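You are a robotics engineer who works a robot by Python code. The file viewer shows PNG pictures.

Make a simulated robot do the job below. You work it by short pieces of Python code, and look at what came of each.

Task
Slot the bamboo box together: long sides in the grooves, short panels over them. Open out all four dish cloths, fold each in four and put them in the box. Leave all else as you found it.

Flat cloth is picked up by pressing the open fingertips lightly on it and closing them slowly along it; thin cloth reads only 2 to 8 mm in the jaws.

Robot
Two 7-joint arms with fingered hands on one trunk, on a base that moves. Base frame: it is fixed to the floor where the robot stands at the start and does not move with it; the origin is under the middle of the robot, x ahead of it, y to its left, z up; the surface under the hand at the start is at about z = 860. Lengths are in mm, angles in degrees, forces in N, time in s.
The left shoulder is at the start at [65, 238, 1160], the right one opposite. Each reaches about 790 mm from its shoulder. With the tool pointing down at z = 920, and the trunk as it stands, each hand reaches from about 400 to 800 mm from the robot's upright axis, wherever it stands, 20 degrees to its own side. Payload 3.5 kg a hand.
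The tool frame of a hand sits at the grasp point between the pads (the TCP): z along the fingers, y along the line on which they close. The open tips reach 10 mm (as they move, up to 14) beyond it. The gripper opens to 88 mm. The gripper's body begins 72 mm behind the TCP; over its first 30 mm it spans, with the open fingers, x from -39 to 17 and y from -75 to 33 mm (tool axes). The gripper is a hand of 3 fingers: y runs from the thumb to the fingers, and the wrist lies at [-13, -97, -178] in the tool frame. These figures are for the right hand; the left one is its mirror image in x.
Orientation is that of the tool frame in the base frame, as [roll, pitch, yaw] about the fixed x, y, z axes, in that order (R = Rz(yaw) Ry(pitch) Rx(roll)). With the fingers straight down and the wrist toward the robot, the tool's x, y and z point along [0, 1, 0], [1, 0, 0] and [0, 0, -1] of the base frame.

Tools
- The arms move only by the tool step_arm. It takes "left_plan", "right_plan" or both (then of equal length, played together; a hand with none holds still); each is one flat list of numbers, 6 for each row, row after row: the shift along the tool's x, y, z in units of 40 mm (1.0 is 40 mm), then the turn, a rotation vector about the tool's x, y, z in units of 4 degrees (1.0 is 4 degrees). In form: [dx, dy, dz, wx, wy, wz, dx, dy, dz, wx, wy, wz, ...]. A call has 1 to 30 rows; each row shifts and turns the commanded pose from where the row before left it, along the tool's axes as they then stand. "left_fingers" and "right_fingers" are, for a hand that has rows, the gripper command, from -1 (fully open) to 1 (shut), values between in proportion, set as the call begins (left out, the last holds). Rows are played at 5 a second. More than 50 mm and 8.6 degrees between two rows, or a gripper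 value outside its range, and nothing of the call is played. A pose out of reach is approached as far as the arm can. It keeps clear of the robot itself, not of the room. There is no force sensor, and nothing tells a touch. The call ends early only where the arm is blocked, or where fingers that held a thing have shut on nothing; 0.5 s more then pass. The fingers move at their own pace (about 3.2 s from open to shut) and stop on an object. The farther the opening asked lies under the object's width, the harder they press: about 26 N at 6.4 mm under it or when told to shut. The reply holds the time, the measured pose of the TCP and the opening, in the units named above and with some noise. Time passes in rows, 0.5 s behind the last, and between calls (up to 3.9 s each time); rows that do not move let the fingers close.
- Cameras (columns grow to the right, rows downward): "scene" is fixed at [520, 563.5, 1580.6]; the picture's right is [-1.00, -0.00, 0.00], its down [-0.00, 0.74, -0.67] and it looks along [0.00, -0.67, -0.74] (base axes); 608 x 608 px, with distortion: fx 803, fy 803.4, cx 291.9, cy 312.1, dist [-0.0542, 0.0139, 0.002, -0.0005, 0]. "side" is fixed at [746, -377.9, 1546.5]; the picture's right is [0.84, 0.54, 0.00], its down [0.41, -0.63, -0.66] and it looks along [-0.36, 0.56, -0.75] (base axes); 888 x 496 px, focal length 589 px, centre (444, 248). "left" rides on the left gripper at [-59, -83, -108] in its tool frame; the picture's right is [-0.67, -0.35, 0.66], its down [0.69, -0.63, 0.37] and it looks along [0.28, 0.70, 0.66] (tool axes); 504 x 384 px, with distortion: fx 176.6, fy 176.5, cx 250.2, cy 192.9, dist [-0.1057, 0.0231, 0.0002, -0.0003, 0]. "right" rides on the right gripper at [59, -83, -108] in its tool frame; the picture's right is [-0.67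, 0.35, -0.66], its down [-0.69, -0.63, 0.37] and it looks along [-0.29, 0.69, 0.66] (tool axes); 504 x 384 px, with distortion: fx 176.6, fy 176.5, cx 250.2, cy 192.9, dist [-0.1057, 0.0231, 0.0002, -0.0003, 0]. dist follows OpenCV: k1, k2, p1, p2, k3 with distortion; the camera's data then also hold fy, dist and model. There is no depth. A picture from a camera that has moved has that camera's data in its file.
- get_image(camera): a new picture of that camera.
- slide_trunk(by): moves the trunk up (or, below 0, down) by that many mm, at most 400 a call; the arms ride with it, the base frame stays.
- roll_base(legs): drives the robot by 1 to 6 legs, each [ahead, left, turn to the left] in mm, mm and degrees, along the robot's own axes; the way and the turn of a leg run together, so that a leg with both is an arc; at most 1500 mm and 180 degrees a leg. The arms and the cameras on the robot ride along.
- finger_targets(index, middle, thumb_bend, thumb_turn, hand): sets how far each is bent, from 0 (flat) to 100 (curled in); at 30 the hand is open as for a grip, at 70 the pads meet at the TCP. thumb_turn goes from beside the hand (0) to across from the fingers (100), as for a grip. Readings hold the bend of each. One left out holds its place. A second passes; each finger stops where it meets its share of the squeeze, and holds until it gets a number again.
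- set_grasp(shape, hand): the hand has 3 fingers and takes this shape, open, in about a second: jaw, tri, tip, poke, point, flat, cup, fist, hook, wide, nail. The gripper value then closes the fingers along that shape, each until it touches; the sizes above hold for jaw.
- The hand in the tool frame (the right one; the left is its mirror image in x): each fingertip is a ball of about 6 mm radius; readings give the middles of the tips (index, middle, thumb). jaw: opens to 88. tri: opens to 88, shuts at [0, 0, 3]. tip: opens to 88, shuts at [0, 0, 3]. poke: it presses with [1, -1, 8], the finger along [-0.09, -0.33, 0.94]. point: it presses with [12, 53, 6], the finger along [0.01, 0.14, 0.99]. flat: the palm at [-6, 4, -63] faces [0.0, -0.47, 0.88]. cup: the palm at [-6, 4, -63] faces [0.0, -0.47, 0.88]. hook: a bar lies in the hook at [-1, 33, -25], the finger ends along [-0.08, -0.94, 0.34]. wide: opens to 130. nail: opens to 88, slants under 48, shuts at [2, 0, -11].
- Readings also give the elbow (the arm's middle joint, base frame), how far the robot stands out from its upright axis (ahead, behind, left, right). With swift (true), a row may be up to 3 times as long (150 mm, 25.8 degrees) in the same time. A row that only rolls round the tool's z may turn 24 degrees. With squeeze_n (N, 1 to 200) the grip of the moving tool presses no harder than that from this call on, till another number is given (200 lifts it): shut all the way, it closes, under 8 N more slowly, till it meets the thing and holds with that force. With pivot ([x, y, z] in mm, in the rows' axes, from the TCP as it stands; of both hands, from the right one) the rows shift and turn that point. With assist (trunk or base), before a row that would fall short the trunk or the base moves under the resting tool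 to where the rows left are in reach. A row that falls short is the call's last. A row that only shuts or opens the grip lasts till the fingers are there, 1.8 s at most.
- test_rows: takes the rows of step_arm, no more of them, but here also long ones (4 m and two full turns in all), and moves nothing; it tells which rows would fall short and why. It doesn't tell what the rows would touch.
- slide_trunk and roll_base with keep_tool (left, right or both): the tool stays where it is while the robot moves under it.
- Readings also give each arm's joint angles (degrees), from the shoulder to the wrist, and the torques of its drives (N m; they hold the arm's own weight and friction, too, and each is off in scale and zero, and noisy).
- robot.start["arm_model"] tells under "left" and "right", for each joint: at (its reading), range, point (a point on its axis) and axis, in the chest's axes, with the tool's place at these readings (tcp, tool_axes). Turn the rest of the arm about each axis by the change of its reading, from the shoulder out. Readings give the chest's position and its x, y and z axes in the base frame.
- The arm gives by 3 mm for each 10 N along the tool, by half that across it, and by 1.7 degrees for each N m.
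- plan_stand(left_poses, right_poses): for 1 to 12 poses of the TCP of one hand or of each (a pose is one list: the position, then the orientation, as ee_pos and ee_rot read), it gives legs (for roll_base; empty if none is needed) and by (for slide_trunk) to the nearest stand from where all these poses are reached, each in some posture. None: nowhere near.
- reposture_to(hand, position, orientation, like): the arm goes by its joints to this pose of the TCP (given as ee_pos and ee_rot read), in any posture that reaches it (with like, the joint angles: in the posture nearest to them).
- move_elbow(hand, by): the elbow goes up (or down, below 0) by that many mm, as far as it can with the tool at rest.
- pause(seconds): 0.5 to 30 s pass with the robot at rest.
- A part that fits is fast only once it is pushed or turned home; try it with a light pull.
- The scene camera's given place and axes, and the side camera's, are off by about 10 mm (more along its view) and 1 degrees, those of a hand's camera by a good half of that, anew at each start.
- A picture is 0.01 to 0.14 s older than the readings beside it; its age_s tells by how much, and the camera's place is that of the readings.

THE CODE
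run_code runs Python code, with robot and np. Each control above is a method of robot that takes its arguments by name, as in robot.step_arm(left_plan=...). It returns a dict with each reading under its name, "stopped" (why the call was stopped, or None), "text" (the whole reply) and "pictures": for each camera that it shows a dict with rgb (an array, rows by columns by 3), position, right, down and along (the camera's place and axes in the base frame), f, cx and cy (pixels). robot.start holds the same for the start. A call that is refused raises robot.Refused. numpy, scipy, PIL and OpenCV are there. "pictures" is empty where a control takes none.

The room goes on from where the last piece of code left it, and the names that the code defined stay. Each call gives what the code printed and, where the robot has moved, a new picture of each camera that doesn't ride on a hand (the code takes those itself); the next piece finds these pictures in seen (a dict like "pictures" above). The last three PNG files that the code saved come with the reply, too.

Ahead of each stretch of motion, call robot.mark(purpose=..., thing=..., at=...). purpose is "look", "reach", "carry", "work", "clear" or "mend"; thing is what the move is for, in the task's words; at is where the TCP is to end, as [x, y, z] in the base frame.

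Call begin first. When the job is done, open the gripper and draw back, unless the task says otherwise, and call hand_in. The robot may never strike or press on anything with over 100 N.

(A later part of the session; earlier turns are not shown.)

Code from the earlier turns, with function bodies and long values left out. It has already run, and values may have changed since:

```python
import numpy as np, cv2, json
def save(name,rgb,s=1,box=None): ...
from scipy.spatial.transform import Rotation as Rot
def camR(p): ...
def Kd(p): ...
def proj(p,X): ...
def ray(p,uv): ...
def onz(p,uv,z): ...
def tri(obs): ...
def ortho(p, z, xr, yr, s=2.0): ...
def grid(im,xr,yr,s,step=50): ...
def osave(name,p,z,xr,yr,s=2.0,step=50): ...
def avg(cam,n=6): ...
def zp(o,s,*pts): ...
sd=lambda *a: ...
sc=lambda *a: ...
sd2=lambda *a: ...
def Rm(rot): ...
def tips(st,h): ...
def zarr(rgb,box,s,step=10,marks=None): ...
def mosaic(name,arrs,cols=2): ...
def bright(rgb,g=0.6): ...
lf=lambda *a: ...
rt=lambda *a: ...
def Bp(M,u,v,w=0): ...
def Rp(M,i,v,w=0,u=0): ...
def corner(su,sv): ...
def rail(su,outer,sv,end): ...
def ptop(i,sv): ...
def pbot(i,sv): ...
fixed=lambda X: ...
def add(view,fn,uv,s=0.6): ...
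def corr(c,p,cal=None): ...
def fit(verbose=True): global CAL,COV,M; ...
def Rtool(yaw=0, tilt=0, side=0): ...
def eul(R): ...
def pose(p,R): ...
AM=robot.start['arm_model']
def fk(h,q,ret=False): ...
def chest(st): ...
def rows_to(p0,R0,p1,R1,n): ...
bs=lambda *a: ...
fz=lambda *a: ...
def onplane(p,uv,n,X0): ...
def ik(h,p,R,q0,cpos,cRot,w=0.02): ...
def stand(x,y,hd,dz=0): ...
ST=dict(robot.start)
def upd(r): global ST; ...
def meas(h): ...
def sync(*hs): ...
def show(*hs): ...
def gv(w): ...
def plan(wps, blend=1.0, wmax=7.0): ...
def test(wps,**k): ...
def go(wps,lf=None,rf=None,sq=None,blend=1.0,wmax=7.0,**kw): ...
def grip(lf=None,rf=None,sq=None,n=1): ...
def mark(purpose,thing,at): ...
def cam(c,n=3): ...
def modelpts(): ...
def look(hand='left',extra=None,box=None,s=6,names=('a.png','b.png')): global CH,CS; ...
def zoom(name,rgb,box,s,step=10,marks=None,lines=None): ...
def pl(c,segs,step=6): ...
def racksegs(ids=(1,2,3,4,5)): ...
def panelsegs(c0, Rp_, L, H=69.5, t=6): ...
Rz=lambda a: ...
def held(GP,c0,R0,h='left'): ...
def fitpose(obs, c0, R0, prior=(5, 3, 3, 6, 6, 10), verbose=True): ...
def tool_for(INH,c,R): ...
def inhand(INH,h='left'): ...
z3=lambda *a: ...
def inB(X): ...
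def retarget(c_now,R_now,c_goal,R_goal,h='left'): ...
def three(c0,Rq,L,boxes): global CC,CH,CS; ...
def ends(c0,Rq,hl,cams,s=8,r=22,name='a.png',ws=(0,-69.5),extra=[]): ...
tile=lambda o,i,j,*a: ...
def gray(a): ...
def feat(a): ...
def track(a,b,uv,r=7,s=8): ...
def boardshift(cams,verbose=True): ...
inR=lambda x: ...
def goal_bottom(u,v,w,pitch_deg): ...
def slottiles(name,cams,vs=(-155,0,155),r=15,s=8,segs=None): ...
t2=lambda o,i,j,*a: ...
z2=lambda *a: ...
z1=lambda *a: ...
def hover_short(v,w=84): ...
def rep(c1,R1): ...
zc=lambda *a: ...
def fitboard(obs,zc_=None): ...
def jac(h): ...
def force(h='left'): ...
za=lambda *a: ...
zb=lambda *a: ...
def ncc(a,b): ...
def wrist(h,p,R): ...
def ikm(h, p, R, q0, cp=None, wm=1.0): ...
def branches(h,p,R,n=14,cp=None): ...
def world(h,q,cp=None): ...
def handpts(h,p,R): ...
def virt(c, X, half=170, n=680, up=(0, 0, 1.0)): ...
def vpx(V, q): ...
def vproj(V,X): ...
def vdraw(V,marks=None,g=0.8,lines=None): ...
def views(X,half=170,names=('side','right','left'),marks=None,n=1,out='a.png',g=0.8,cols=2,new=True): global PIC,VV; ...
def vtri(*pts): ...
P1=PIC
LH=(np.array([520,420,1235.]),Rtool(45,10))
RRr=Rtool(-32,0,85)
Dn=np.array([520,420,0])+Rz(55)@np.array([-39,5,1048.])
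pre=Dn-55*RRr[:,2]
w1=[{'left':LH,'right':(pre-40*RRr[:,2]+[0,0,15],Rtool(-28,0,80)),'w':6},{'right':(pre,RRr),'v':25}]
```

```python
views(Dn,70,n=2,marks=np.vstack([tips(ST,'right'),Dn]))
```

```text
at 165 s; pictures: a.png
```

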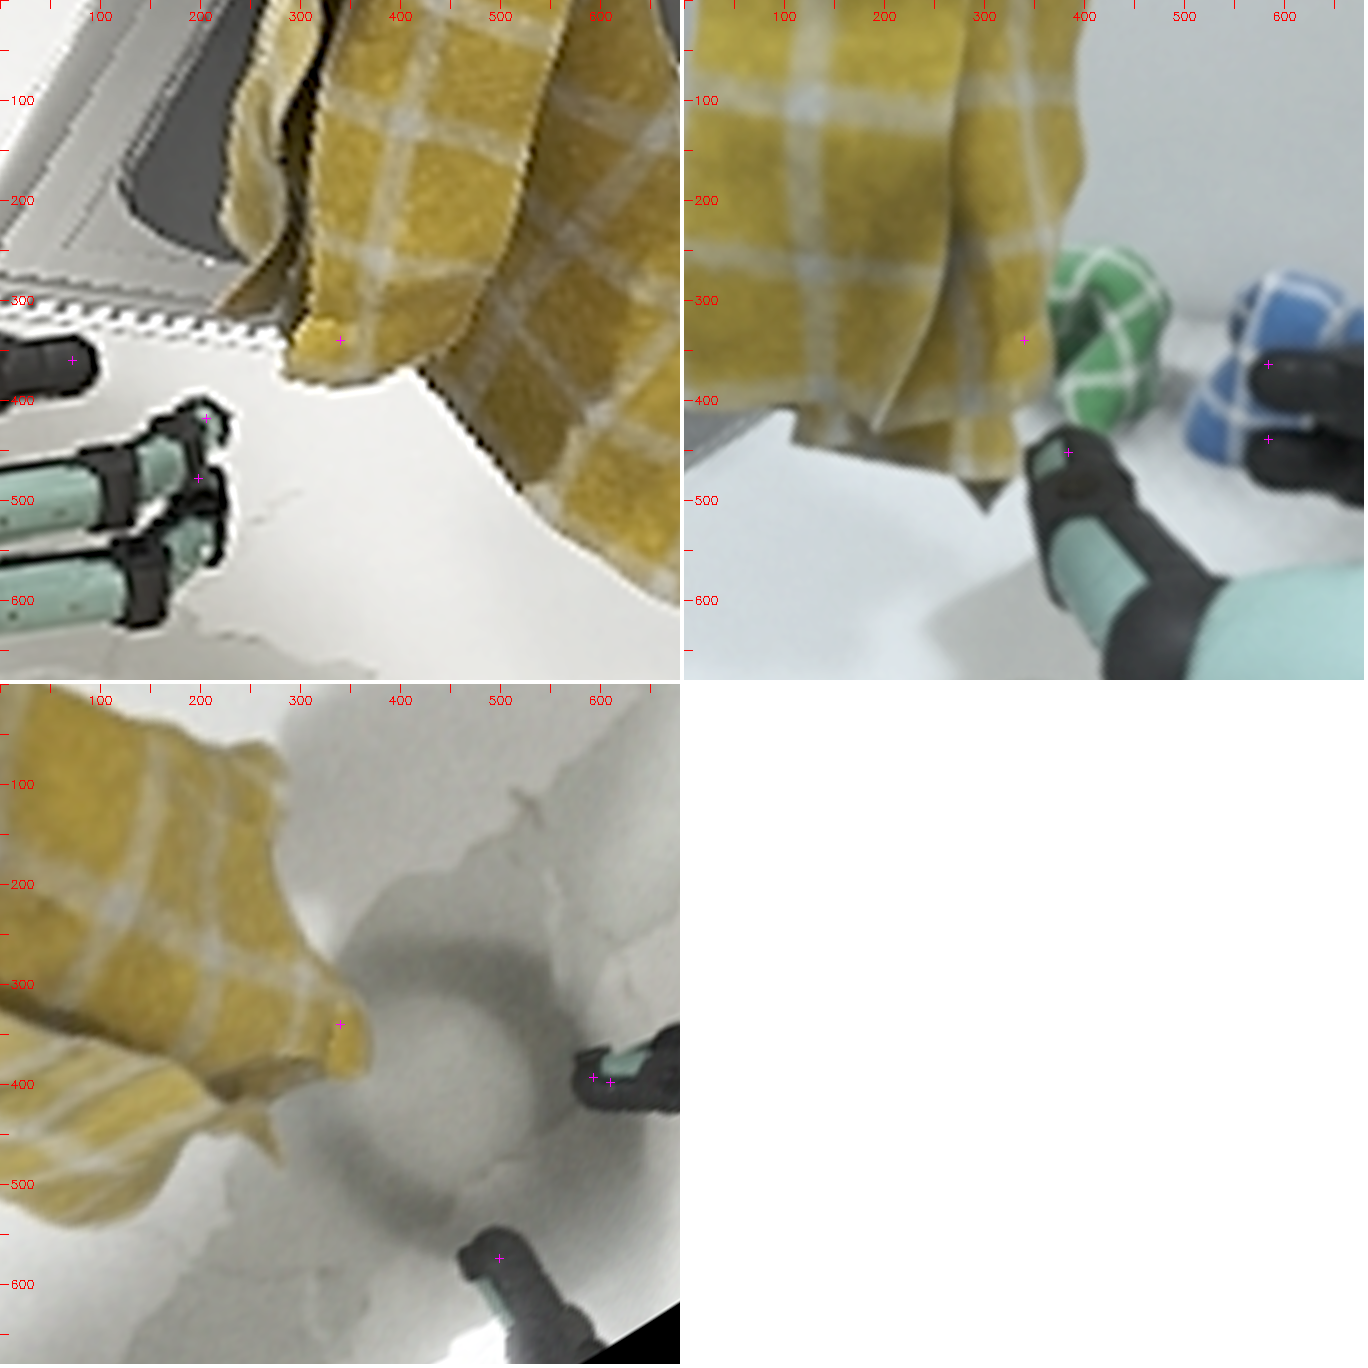

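```python
print('D',vtri((0,(283,377)),(2,(325,393))),vtri((0,(283,377)),(1,(300,420))))
print('B',vtri((0,(213,313)),(1,(190,430)),(2,(280,483))))
print('cross1',vtri((0,(378,268)),(1,(358,240))),vtri((0,(378,268)),(2,(305,295))))
print('cross2',vtri((0,(405,122)),(1,(340,103))),vtri((0,(405,122)),(2,(212,272))))
print('edge1',vtri((0,(312,250)),(1,(278,250))),vtri((0,(312,250)),(2,(297,375))))
print(tips(ST,'right').round(1))
```

```text
D (array([ 480.6,  398.2, 1032.3]), [[1.3, 0.0], [0.4, 1.5]]) (array([ 480.4,  392.7, 1035.2]), [[-0.1, 0.1], [-0.2, -0.0]])
B (array([ 461.7,  406.2, 1038.8]), [[0.8, 0.6], [-1.2, -0.0], [0.6, 1.3]])
cross1 (array([ 501.6,  391.2, 1066.9]), [[0.1, -0.2], [0.3, 0.1]]) (array([ 501.6,  392.4, 1066. ]), [[0.3, -0.0], [0.1, 0.3]])
cross2 (array([ 504.8,  398.4, 1095.3]), [[-0.3, 1.3], [-1.7, -0.5]]) (array([ 504.5,  399.7, 1096.6]), [[0.1, -0.0], [0.0, 0.1]])
edge1 (array([ 485.3,  398.8, 1066.3]), [[0.5, -1.6], [2.4, 0.6]]) (array([ 486.5,  394.1, 1066.4]), [[-0.0, 0.0], [-0.0, -0.0]])
[[ 483.2  338.  1059.3]
 [ 481.9  336.2 1046. ]
 [ 447.9  356.7 1054.7]]
at 165 s; pictures: none, as the robot has not moved
```

```python
RRr=Rtool(-50,0,88); pD=np.array([494.5,394,1048.5])
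w1=[{'right':(pD-28*RRr[:,2],RRr),'v':18,'w':6},{'right':(pD-2*RRr[:,2],RRr),'v':12}]
if test(w1+[{'left':([500,540,1200],Rtool(0,0)),'right':([500,345,1200],Rtool(0,0,0))}]):
    mark('reach','yellow dish cloth',pD)
    go(w1,rf=gv(23)); show('right')
    views(pD,60,n=2,marks=np.vstack([tips(ST,'right')]))
```

```text
21 rows: every row is in reach
STOPPED: stopped in row 7 (right hand): the arm was blocked; the commanded pose is now the measured one
time_s: 167.3
left_ee_pos: [512.3, 415.3, 1237.3]
left_ee_rot: [169.6, -0.1, 134.6]
left_gripper_width: 0.0
left_shape: jaw
left_bend: [68.0, 70.0, 70.0, 100.0]
left_fingertips: [[-4.8, 5.2, 3.6], [8.9, 4.7, 4.0], [1.2, -7.2, 2.3]]
left_joint angles: [131.6, 22.1, -85.8, 61.1, 128.9, -134.9, 147.0]
left_joint torques: [12.9, 8.09, 3.13, -2.4, -0.37, -0.32, 0.2]
left_elbow: [265.0, 576.0, 1347.0]
right_ee_pos: [485.6, 388.4, 1050.6]
right_ee_rot: [176.3, -88.4, 43.5]
right_gripper_width: 20.3
right_shape: jaw
right_bend: [60.0, 60.0, 61.0, 100.0]
right_fingertips: [[5.1, 17.3, 2.6], [-8.6, 16.4, 4.0], [-0.1, -17.9, 3.5]]
right_joint angles: [25.8, 5.0, -34.3, 121.0, -23.4, -77.0, 153.3]
right_joint torques: [10.96, -1.51, 0.05, -1.43, 0.39, 0.24, -0.27]
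right_elbow: [158.0, 159.0, 876.0]
right joints allow a turn about the tool's z of: [20.0, -280.0]
trunk travel left (down, up): [-236.0, 219.0]
robot x, y, heading: [-36.8, 382.0, 4.8]
stands out: [570.0, 240.0, 300.0, 310.0]
chest position: [-29.8, 378.8, 1159.5]
chest axes: [[0.9885, 0.0891, -0.1218], [-0.0895, 0.996, 0.0023], [0.1215, 0.0086, 0.9926]]
stopped in row 7 (right hand): the arm was blocked; the commanded pose is now the measured one
right pos [485.6, 388.4, 1050.6] rot [176.3, -88.4, 43.5] w 20.3 err [0. 0. 0.] q [26.0, 5.0, -34.0, 121.0, -23.0, -77.0, 153.0] tips [[5.1, 17.3, 2.6], [-8.6, 16.4, 4.0], [-0.1, -17.9, 3.5]]
t 167.3 base [-36.8, 382.0, 4.8] chest [-29.8, 378.8, 1159.5]
at 168 s; pictures: scene, side, a.png
```

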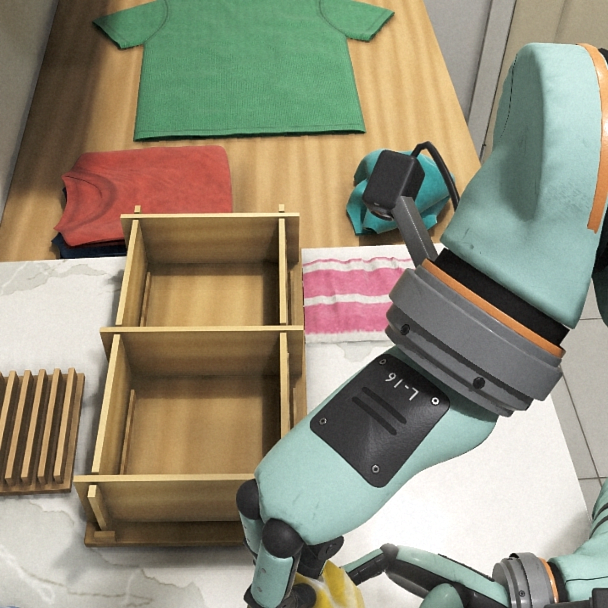

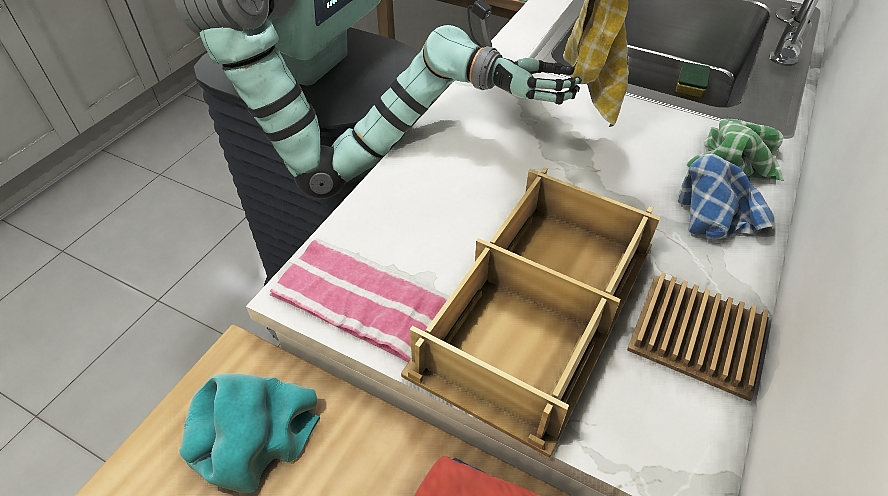

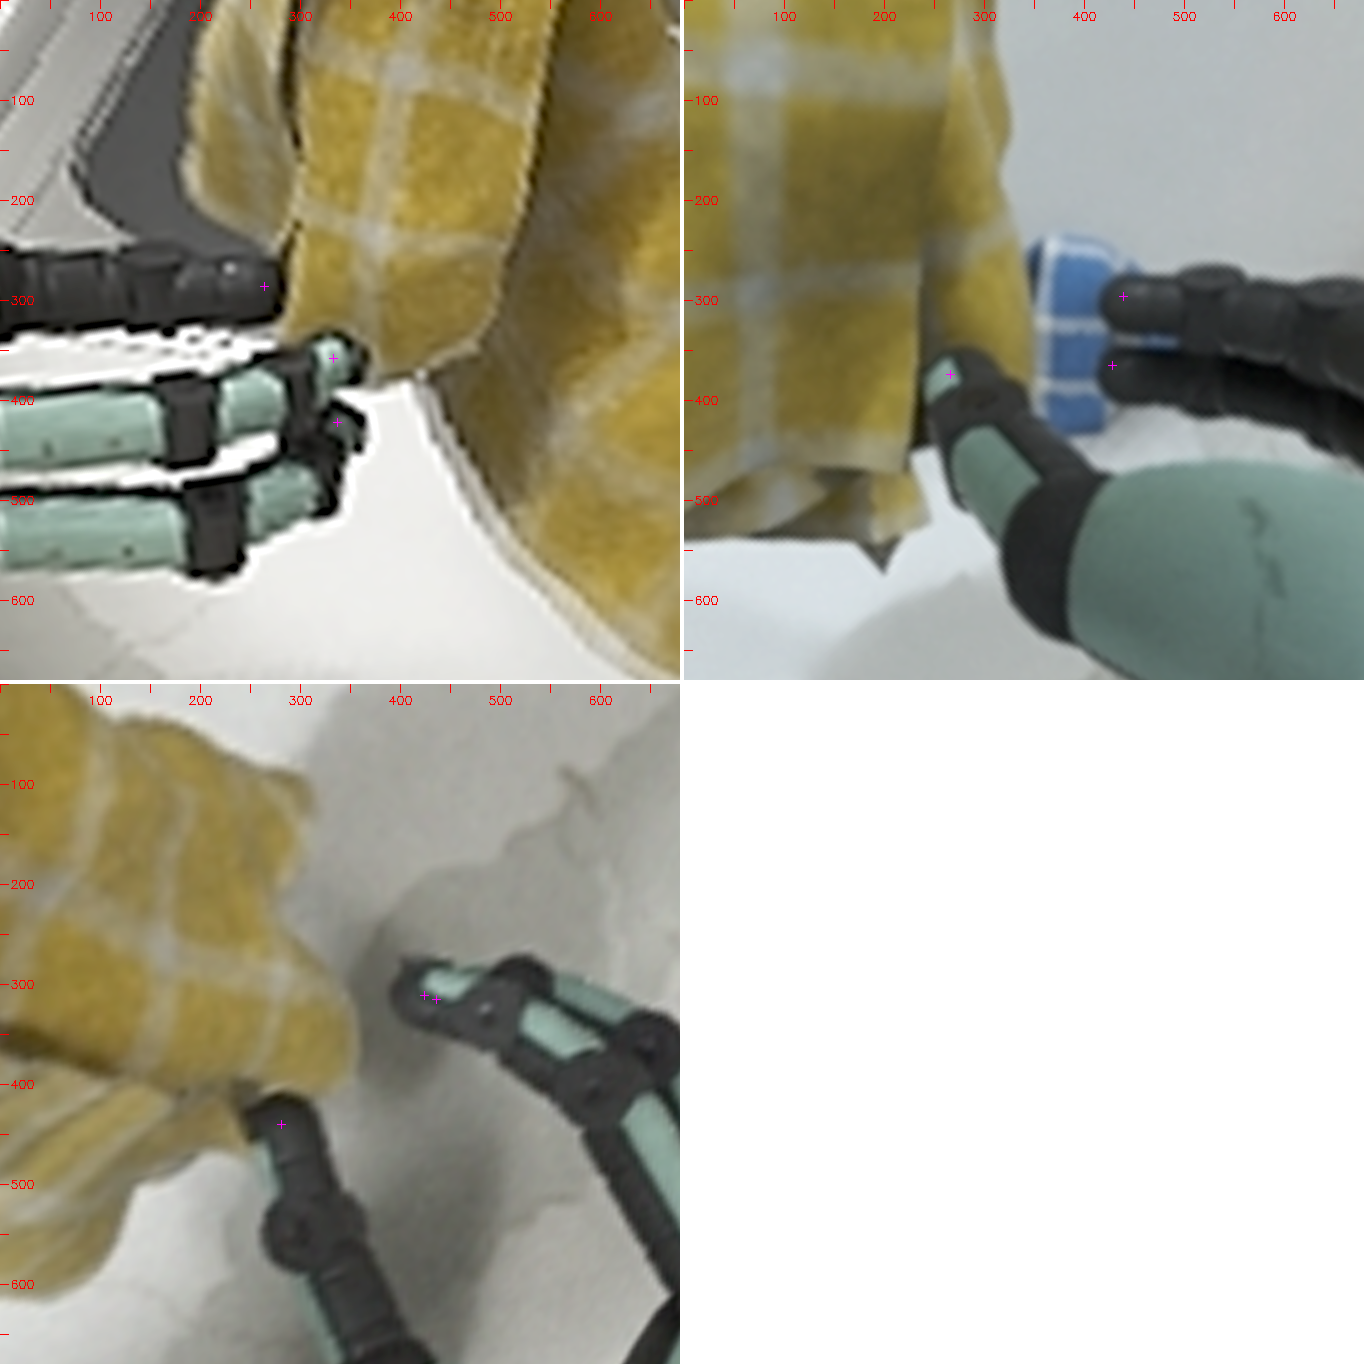

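```python
mark('mend','yellow dish cloth',meas('right')[0])
r=upd(robot.move_elbow(hand='right',by=170)); print(r['text'])
sync()
views(pD,60,n=2,marks=np.vstack([tips(ST,'right')]))
```

```text
time_s: 169.1
left_ee_pos: [512.0, 415.1, 1238.0]
left_ee_rot: [169.6, -0.1, 134.6]
left_gripper_width: 0.0
left_shape: jaw
left_bend: [68.0, 70.0, 70.0, 100.0]
left_fingertips: [[-4.8, 5.2, 3.6], [8.9, 4.7, 4.0], [1.2, -7.2, 2.3]]
left_joint angles: [131.8, 22.1, -85.9, 61.2, 129.1, -135.0, 147.2]
left_joint torques: [12.87, 7.91, 3.05, -2.94, -0.41, -0.31, 0.18]
left_elbow: [264.0, 576.0, 1348.0]
right_ee_pos: [485.3, 388.0, 1051.0]
right_ee_rot: [172.8, -88.4, 47.0]
right_gripper_width: 20.3
right_shape: jaw
right_bend: [60.0, 60.0, 61.0, 100.0]
right_fingertips: [[5.1, 17.3, 2.6], [-8.6, 16.4, 4.0], [-0.1, -17.9, 3.5]]
right_joint angles: [25.8, 5.0, -34.3, 121.2, -23.4, -77.1, 153.3]
right_joint torques: [10.83, -2.17, 0.79, -1.15, 0.43, 0.34, -0.2]
right_elbow: [158.0, 159.0, 875.0]
right hand out of reach, approached as far as the arm can: row 1
trunk travel left (down, up): [-236.0, 219.0]
robot x, y, heading: [-34.1, 381.0, 5.0]
stands out: [570.0, 240.0, 300.0, 310.0]
chest position: [-29.2, 379.0, 1159.3]
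chest axes: [[0.9885, 0.0887, -0.1228], [-0.0891, 0.996, 0.0021], [0.1225, 0.0089, 0.9924]]
at 169 s; pictures: scene, side, a.png
```

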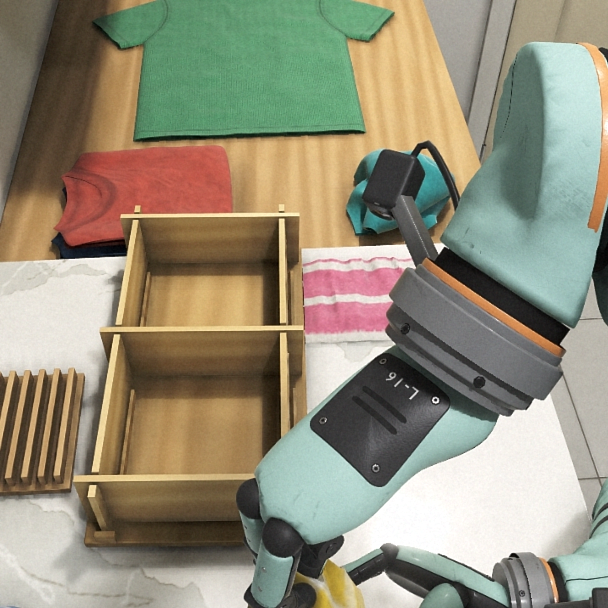

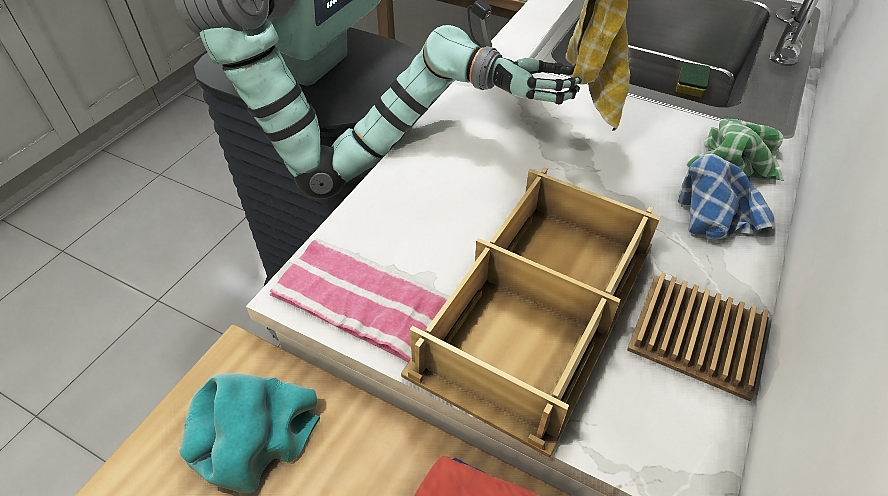

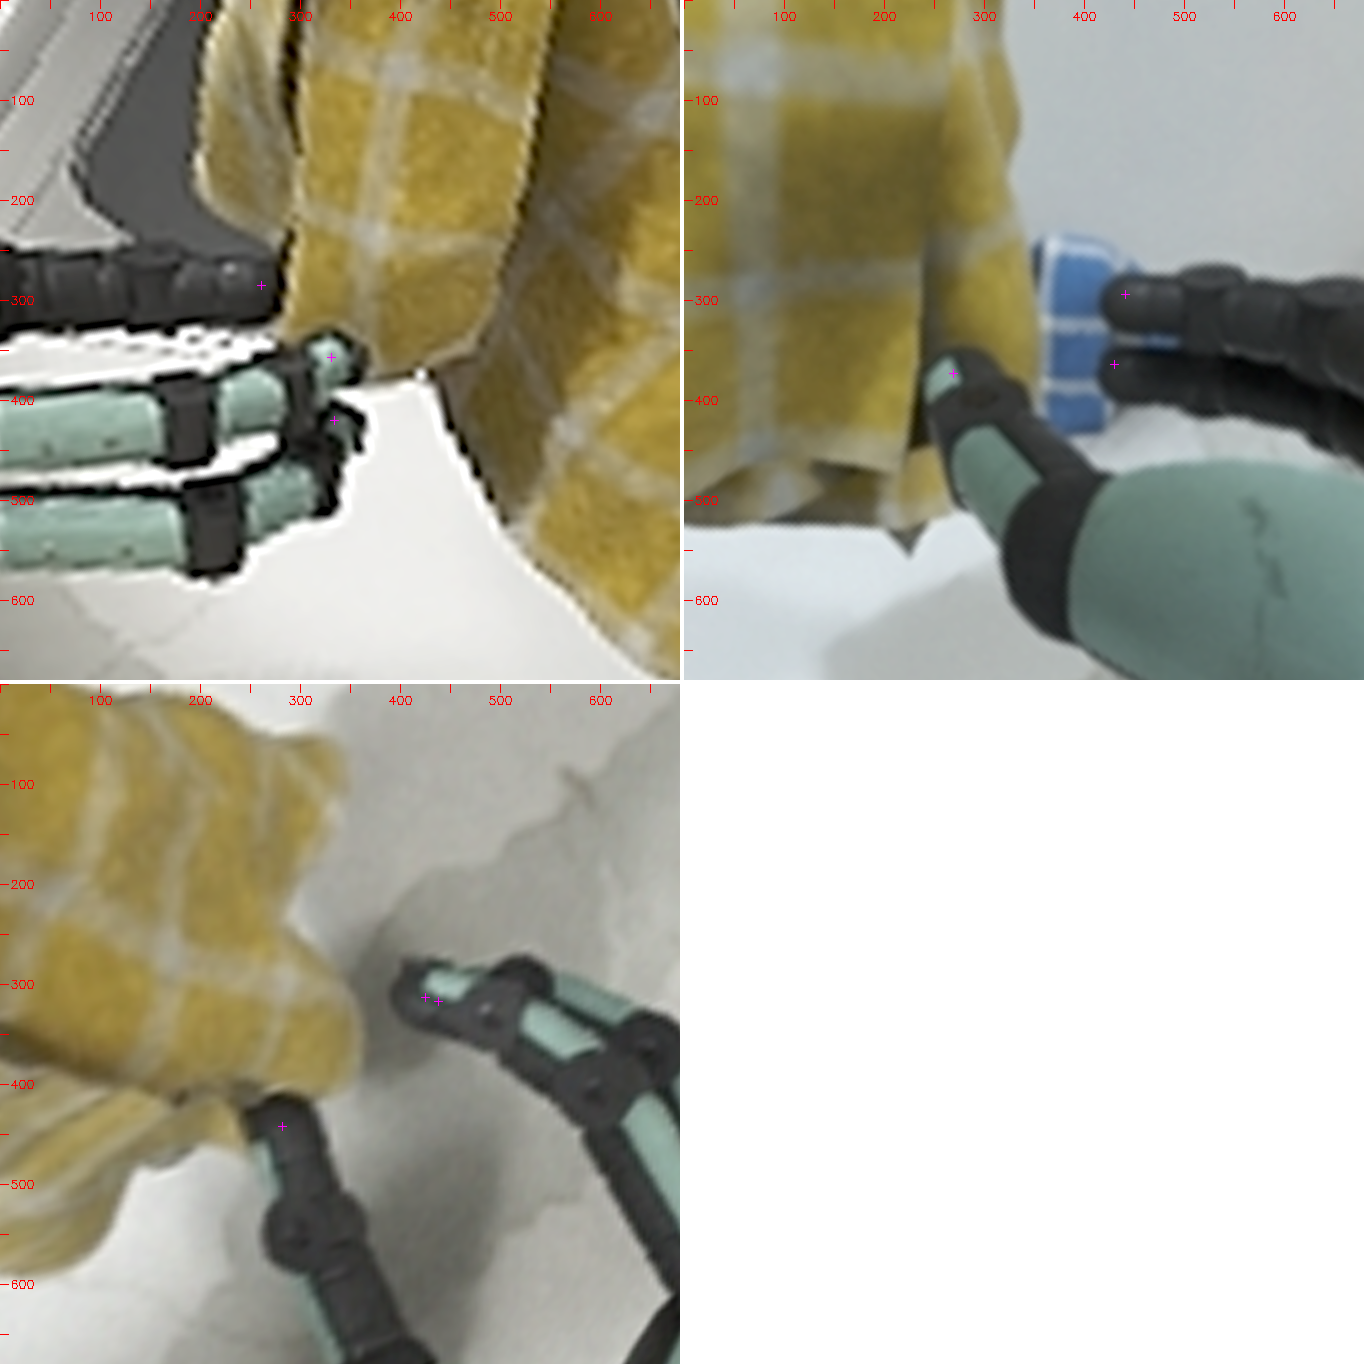

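```python
def links(h,q,cp=None):
    cpos,cRot=cp or chest(ST); m=AM[h]; Rc=np.eye(3); t=np.zeros(3); pts=[]
    for i in range(7):
        a=Rc@np.array(m['axis'][i]); p=Rc@np.array(m['point'][i])+t; pts.append(p)
        Ri=Rot.from_rotvec(a/np.linalg.norm(a)*np.radians(q[i]-m['at'][i])).as_matrix()
        Rc=Ri@Rc; t=Ri@(t-p)+p
    pts.append(Rc@np.array(m['tcp'])+t)
    return cpos+np.array(pts)@cRot.T
L=links('right',ST['right_joint angles']); print(L.round())
CS=cam('side',2)
for z in (800,850,900,950): print(z,[onz(CS,u,z).round() for u in [(198,65),(365,125),(424,60)]])
e0=np.array([278,-130,909.3]); ed=np.array([-np.sin(np.radians(4.9)),np.cos(np.radians(4.9)),0])
for t in np.linspace(0,1,6):
    P=L[3]+(L[5]-L[3])*t; d=P-e0; d-=ed*(d@ed); print(P.round(),np.linalg.norm(d).round())
zoom('a.png',bright(CS['rgb']),(200,40,480,260),4,marks=proj(CS,L),lines=[proj(CS,e0+np.linspace(0,700,100)[:,None]*ed)]);
```

```text
[[  23.  209. 1155.]
 [  38.  144. 1156.]
 [  66.  141. 1070.]
 [ 152.  156.  876.]
 [ 206.  224.  916.]
 [ 284.  348. 1045.]
 [ 339.  350. 1044.]
 [ 483.  387. 1054.]]
800 [array([-393.,  347.,  800.]), array([ 72., 377., 800.]), array([ 36., 649., 800.])]
850 [array([-317.,  299.,  850.]), array([117., 326., 850.]), array([ 83., 580., 850.])]
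900 [array([-241.,  251.,  900.]), array([162., 276., 900.]), array([130., 512., 900.])]
950 [array([-165.,  202.,  950.]), array([206., 226., 950.]), array([178., 443., 950.])]
[152. 156. 876.] 106.0
[178. 195. 910.] 71.0
[205. 233. 944.] 54.0
[231. 271. 978.] 69.0
[ 258.  309. 1011.] 103.0
[ 284.  348. 1045.] 144.0
at 169 s; pictures: a.png
```

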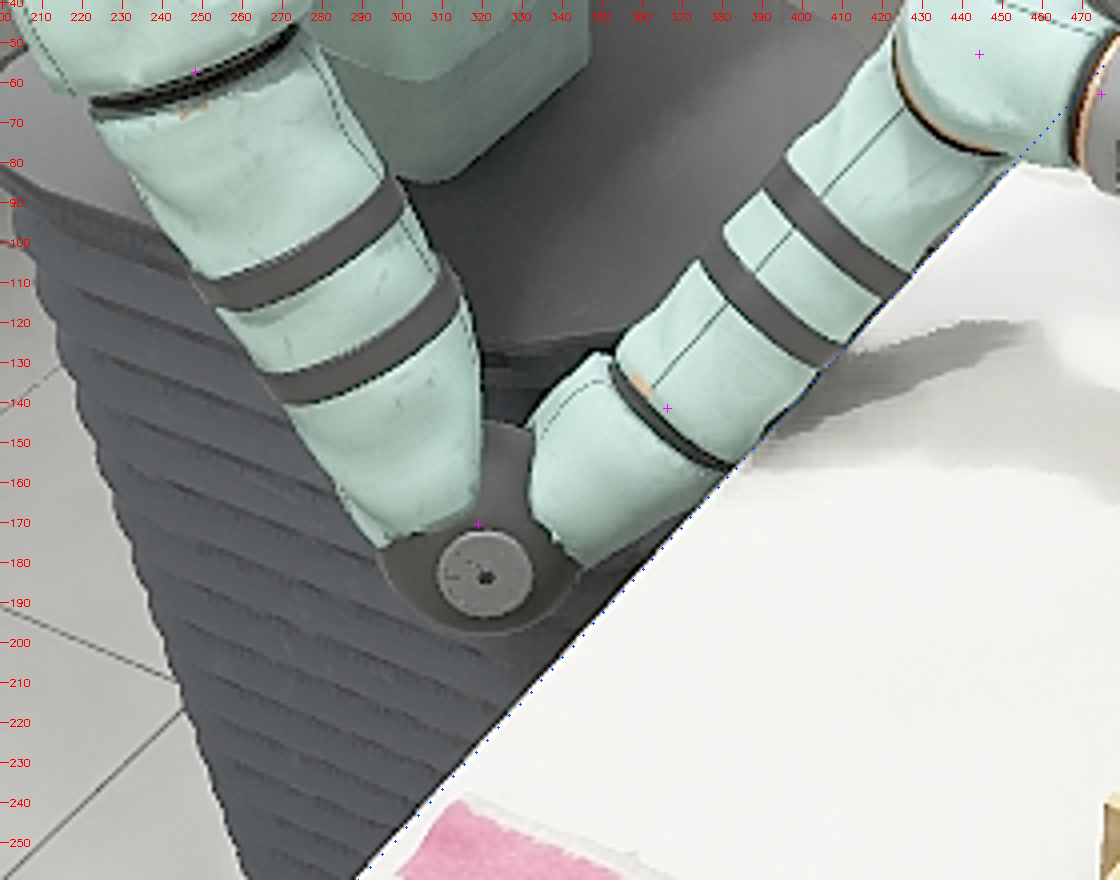

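```python
r=upd(robot.slide_trunk(by=120,keep_tool='both')); print(r['text'])
sync()
L=links('right',ST['right_joint angles']); print(L.round())
views(pD,60,n=2,marks=np.vstack([tips(ST,'right')]))
```

```text
time_s: 171.6
left_ee_pos: [518.6, 417.3, 1233.9]
left_ee_rot: [169.9, -0.3, 134.6]
left_gripper_width: 0.0
left_shape: jaw
left_bend: [68.0, 70.0, 70.0, 100.0]
left_fingertips: [[-4.8, 5.2, 3.6], [8.9, 4.7, 4.0], [1.2, -7.2, 2.3]]
left_joint angles: [114.0, 18.0, -88.8, 66.5, 114.2, -122.8, 149.1]
left_joint torques: [13.39, 6.66, 3.81, -2.11, -0.5, -0.2, 0.17]
left_elbow: [266.0, 581.0, 1411.0]
right_ee_pos: [490.5, 390.0, 1047.5]
right_ee_rot: [177.1, -87.9, 42.7]
right_gripper_width: 20.3
right_shape: jaw
right_bend: [60.0, 60.0, 61.0, 100.0]
right_fingertips: [[5.1, 17.3, 2.6], [-8.6, 16.4, 4.0], [-0.1, -17.9, 3.5]]
right_joint angles: [14.9, 6.9, -38.1, 100.3, -44.8, -58.0, 172.3]
right_joint torques: [9.19, -0.75, 1.25, 6.44, -0.57, 0.18, -0.18]
right_elbow: [102.0, 138.0, 994.0]
trunk travel left (down, up): [-356.0, 99.0]
robot x, y, heading: [-34.1, 381.1, 5.0]
stands out: [580.0, 240.0, 300.0, 320.0]
chest position: [-52.0, 378.9, 1281.7]
chest axes: [[0.9956, 0.0892, -0.0292], [-0.0892, 0.996, 0.0003], [0.0291, 0.0023, 0.9996]]
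[[   0.  209. 1281.]
 [  11.  143. 1282.]
 [  33.  135. 1194.]
 [ 102.  137.  993.]
 [ 169.  206.  991.]
 [ 289.  350. 1043.]
 [ 344.  352. 1042.]
 [ 488.  389. 1050.]]
at 172 s; pictures: scene, side, a.png
```

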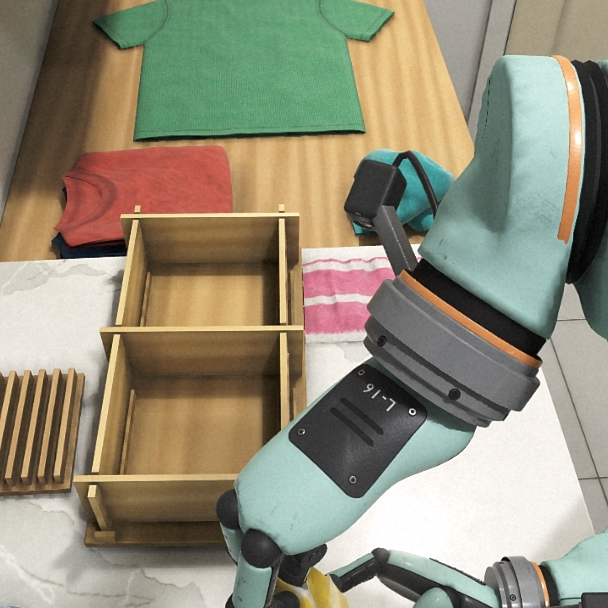

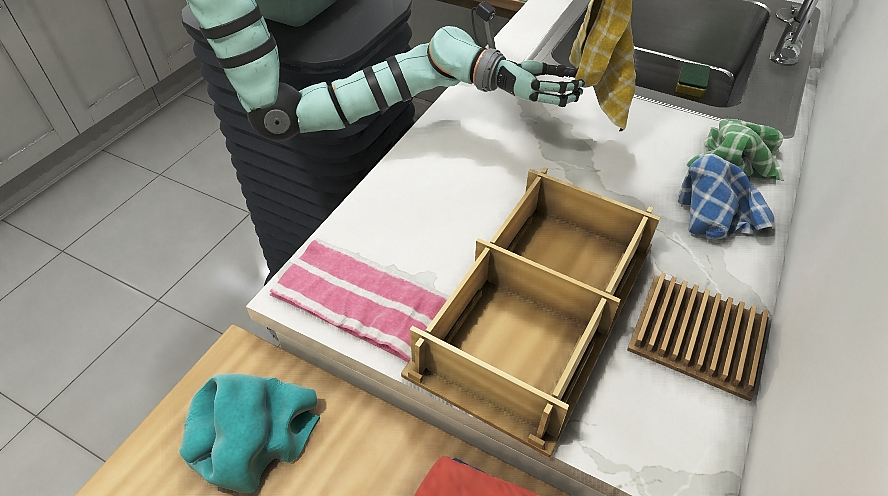

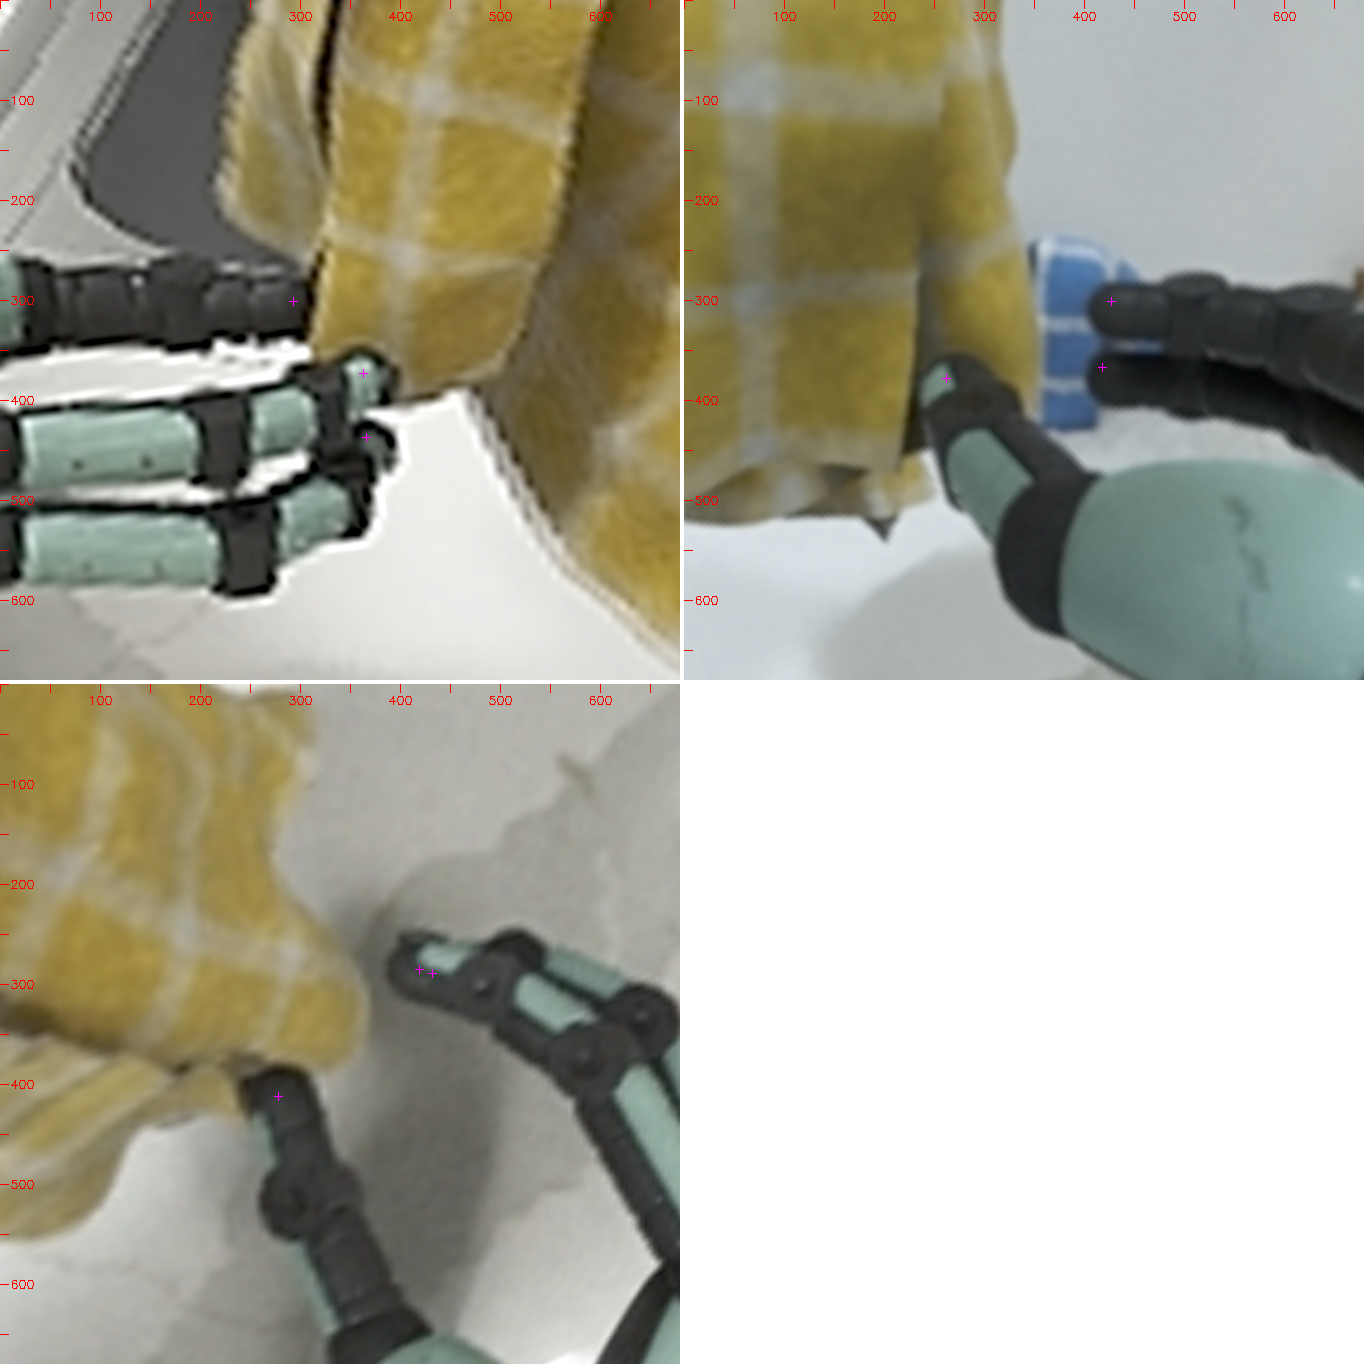

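```python
p0,R0=meas('right')
w1=[{'right':(p0+[3,6,1.5],R0),'v':8},{'right':(p0+[12,10,1.5],R0),'v':8}]
if test(w1):
    mark('reach','yellow dish cloth',p0+[12,10,1.5])
    go(w1); show('right')
    views(pD+[8,5,0],60,n=2,marks=np.vstack([tips(ST,'right')]))
```

```text
4 rows: every row is in reach
right pos [502.8, 400.3, 1048.9] rot [179.8, -87.9, 40.0] w 20.3 err [ 0.3  0.3 -0.1] q [17.0, 5.0, -37.0, 97.0, -45.0, -58.0, 172.0] tips [[5.1, 17.3, 2.6], [-8.6, 16.4, 4.0], [-0.1, -17.9, 3.5]]
t 173.1 base [-34.1, 381.1, 5.0] chest [-51.4, 378.8, 1281.2]
at 174 s; pictures: scene, side, a.png
```

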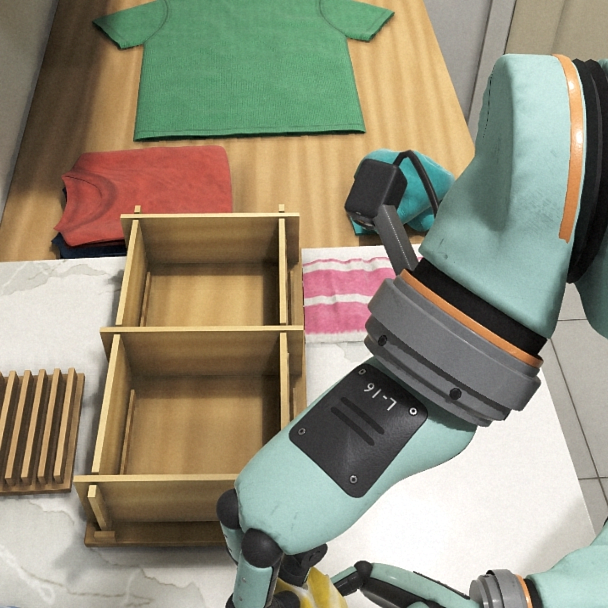

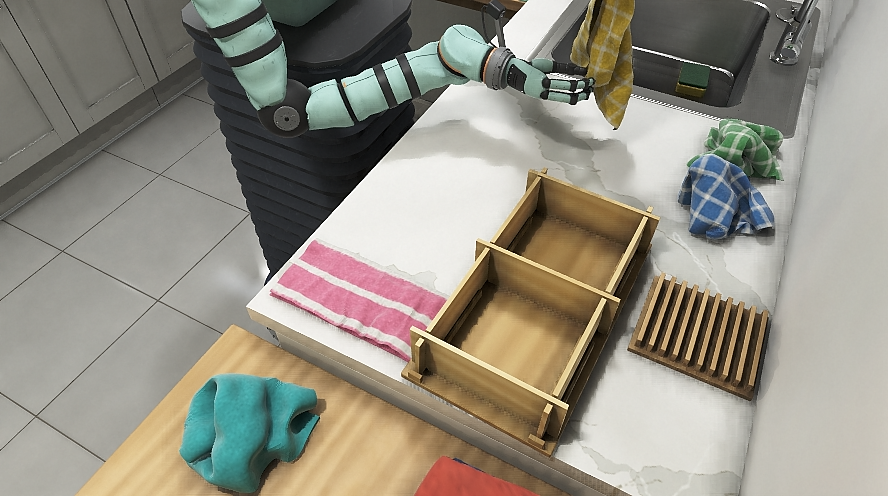

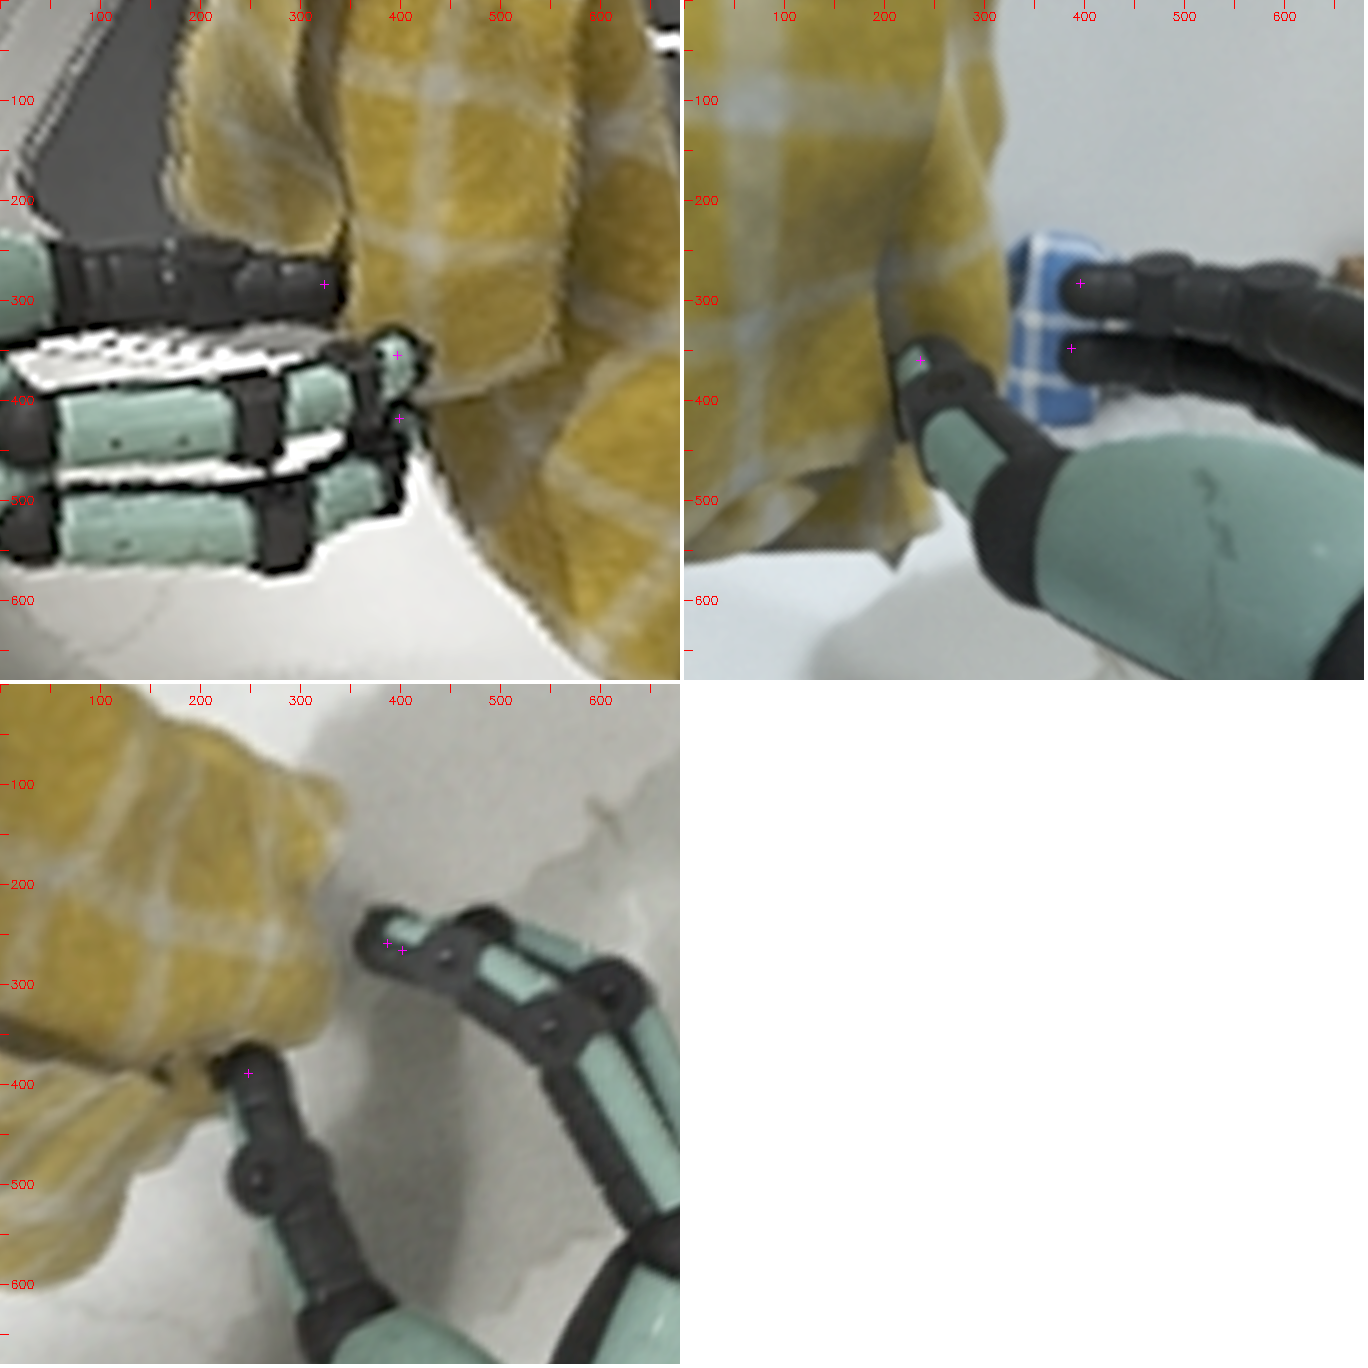

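```python
grip(rf=1,sq=7); show('right')
views(pD+[8,5,0],60,n=2,marks=np.vstack([tips(ST,'right')]))
```

```text
right pos [502.6, 400.2, 1049.2] rot [179.8, -87.9, 40.0] w 0.0 err [0.1 0.2 0.2] q [17.0, 5.0, -37.0, 97.0, -45.0, -58.0, 172.0] tips [[6.3, 1.3, 3.1], [-9.2, -0.5, 3.9], [-0.3, -3.1, 3.2]]
t 176.3 base [-34.1, 381.1, 5.0] chest [-51.6, 378.8, 1281.1]
at 177 s; pictures: scene, side, a.png
```

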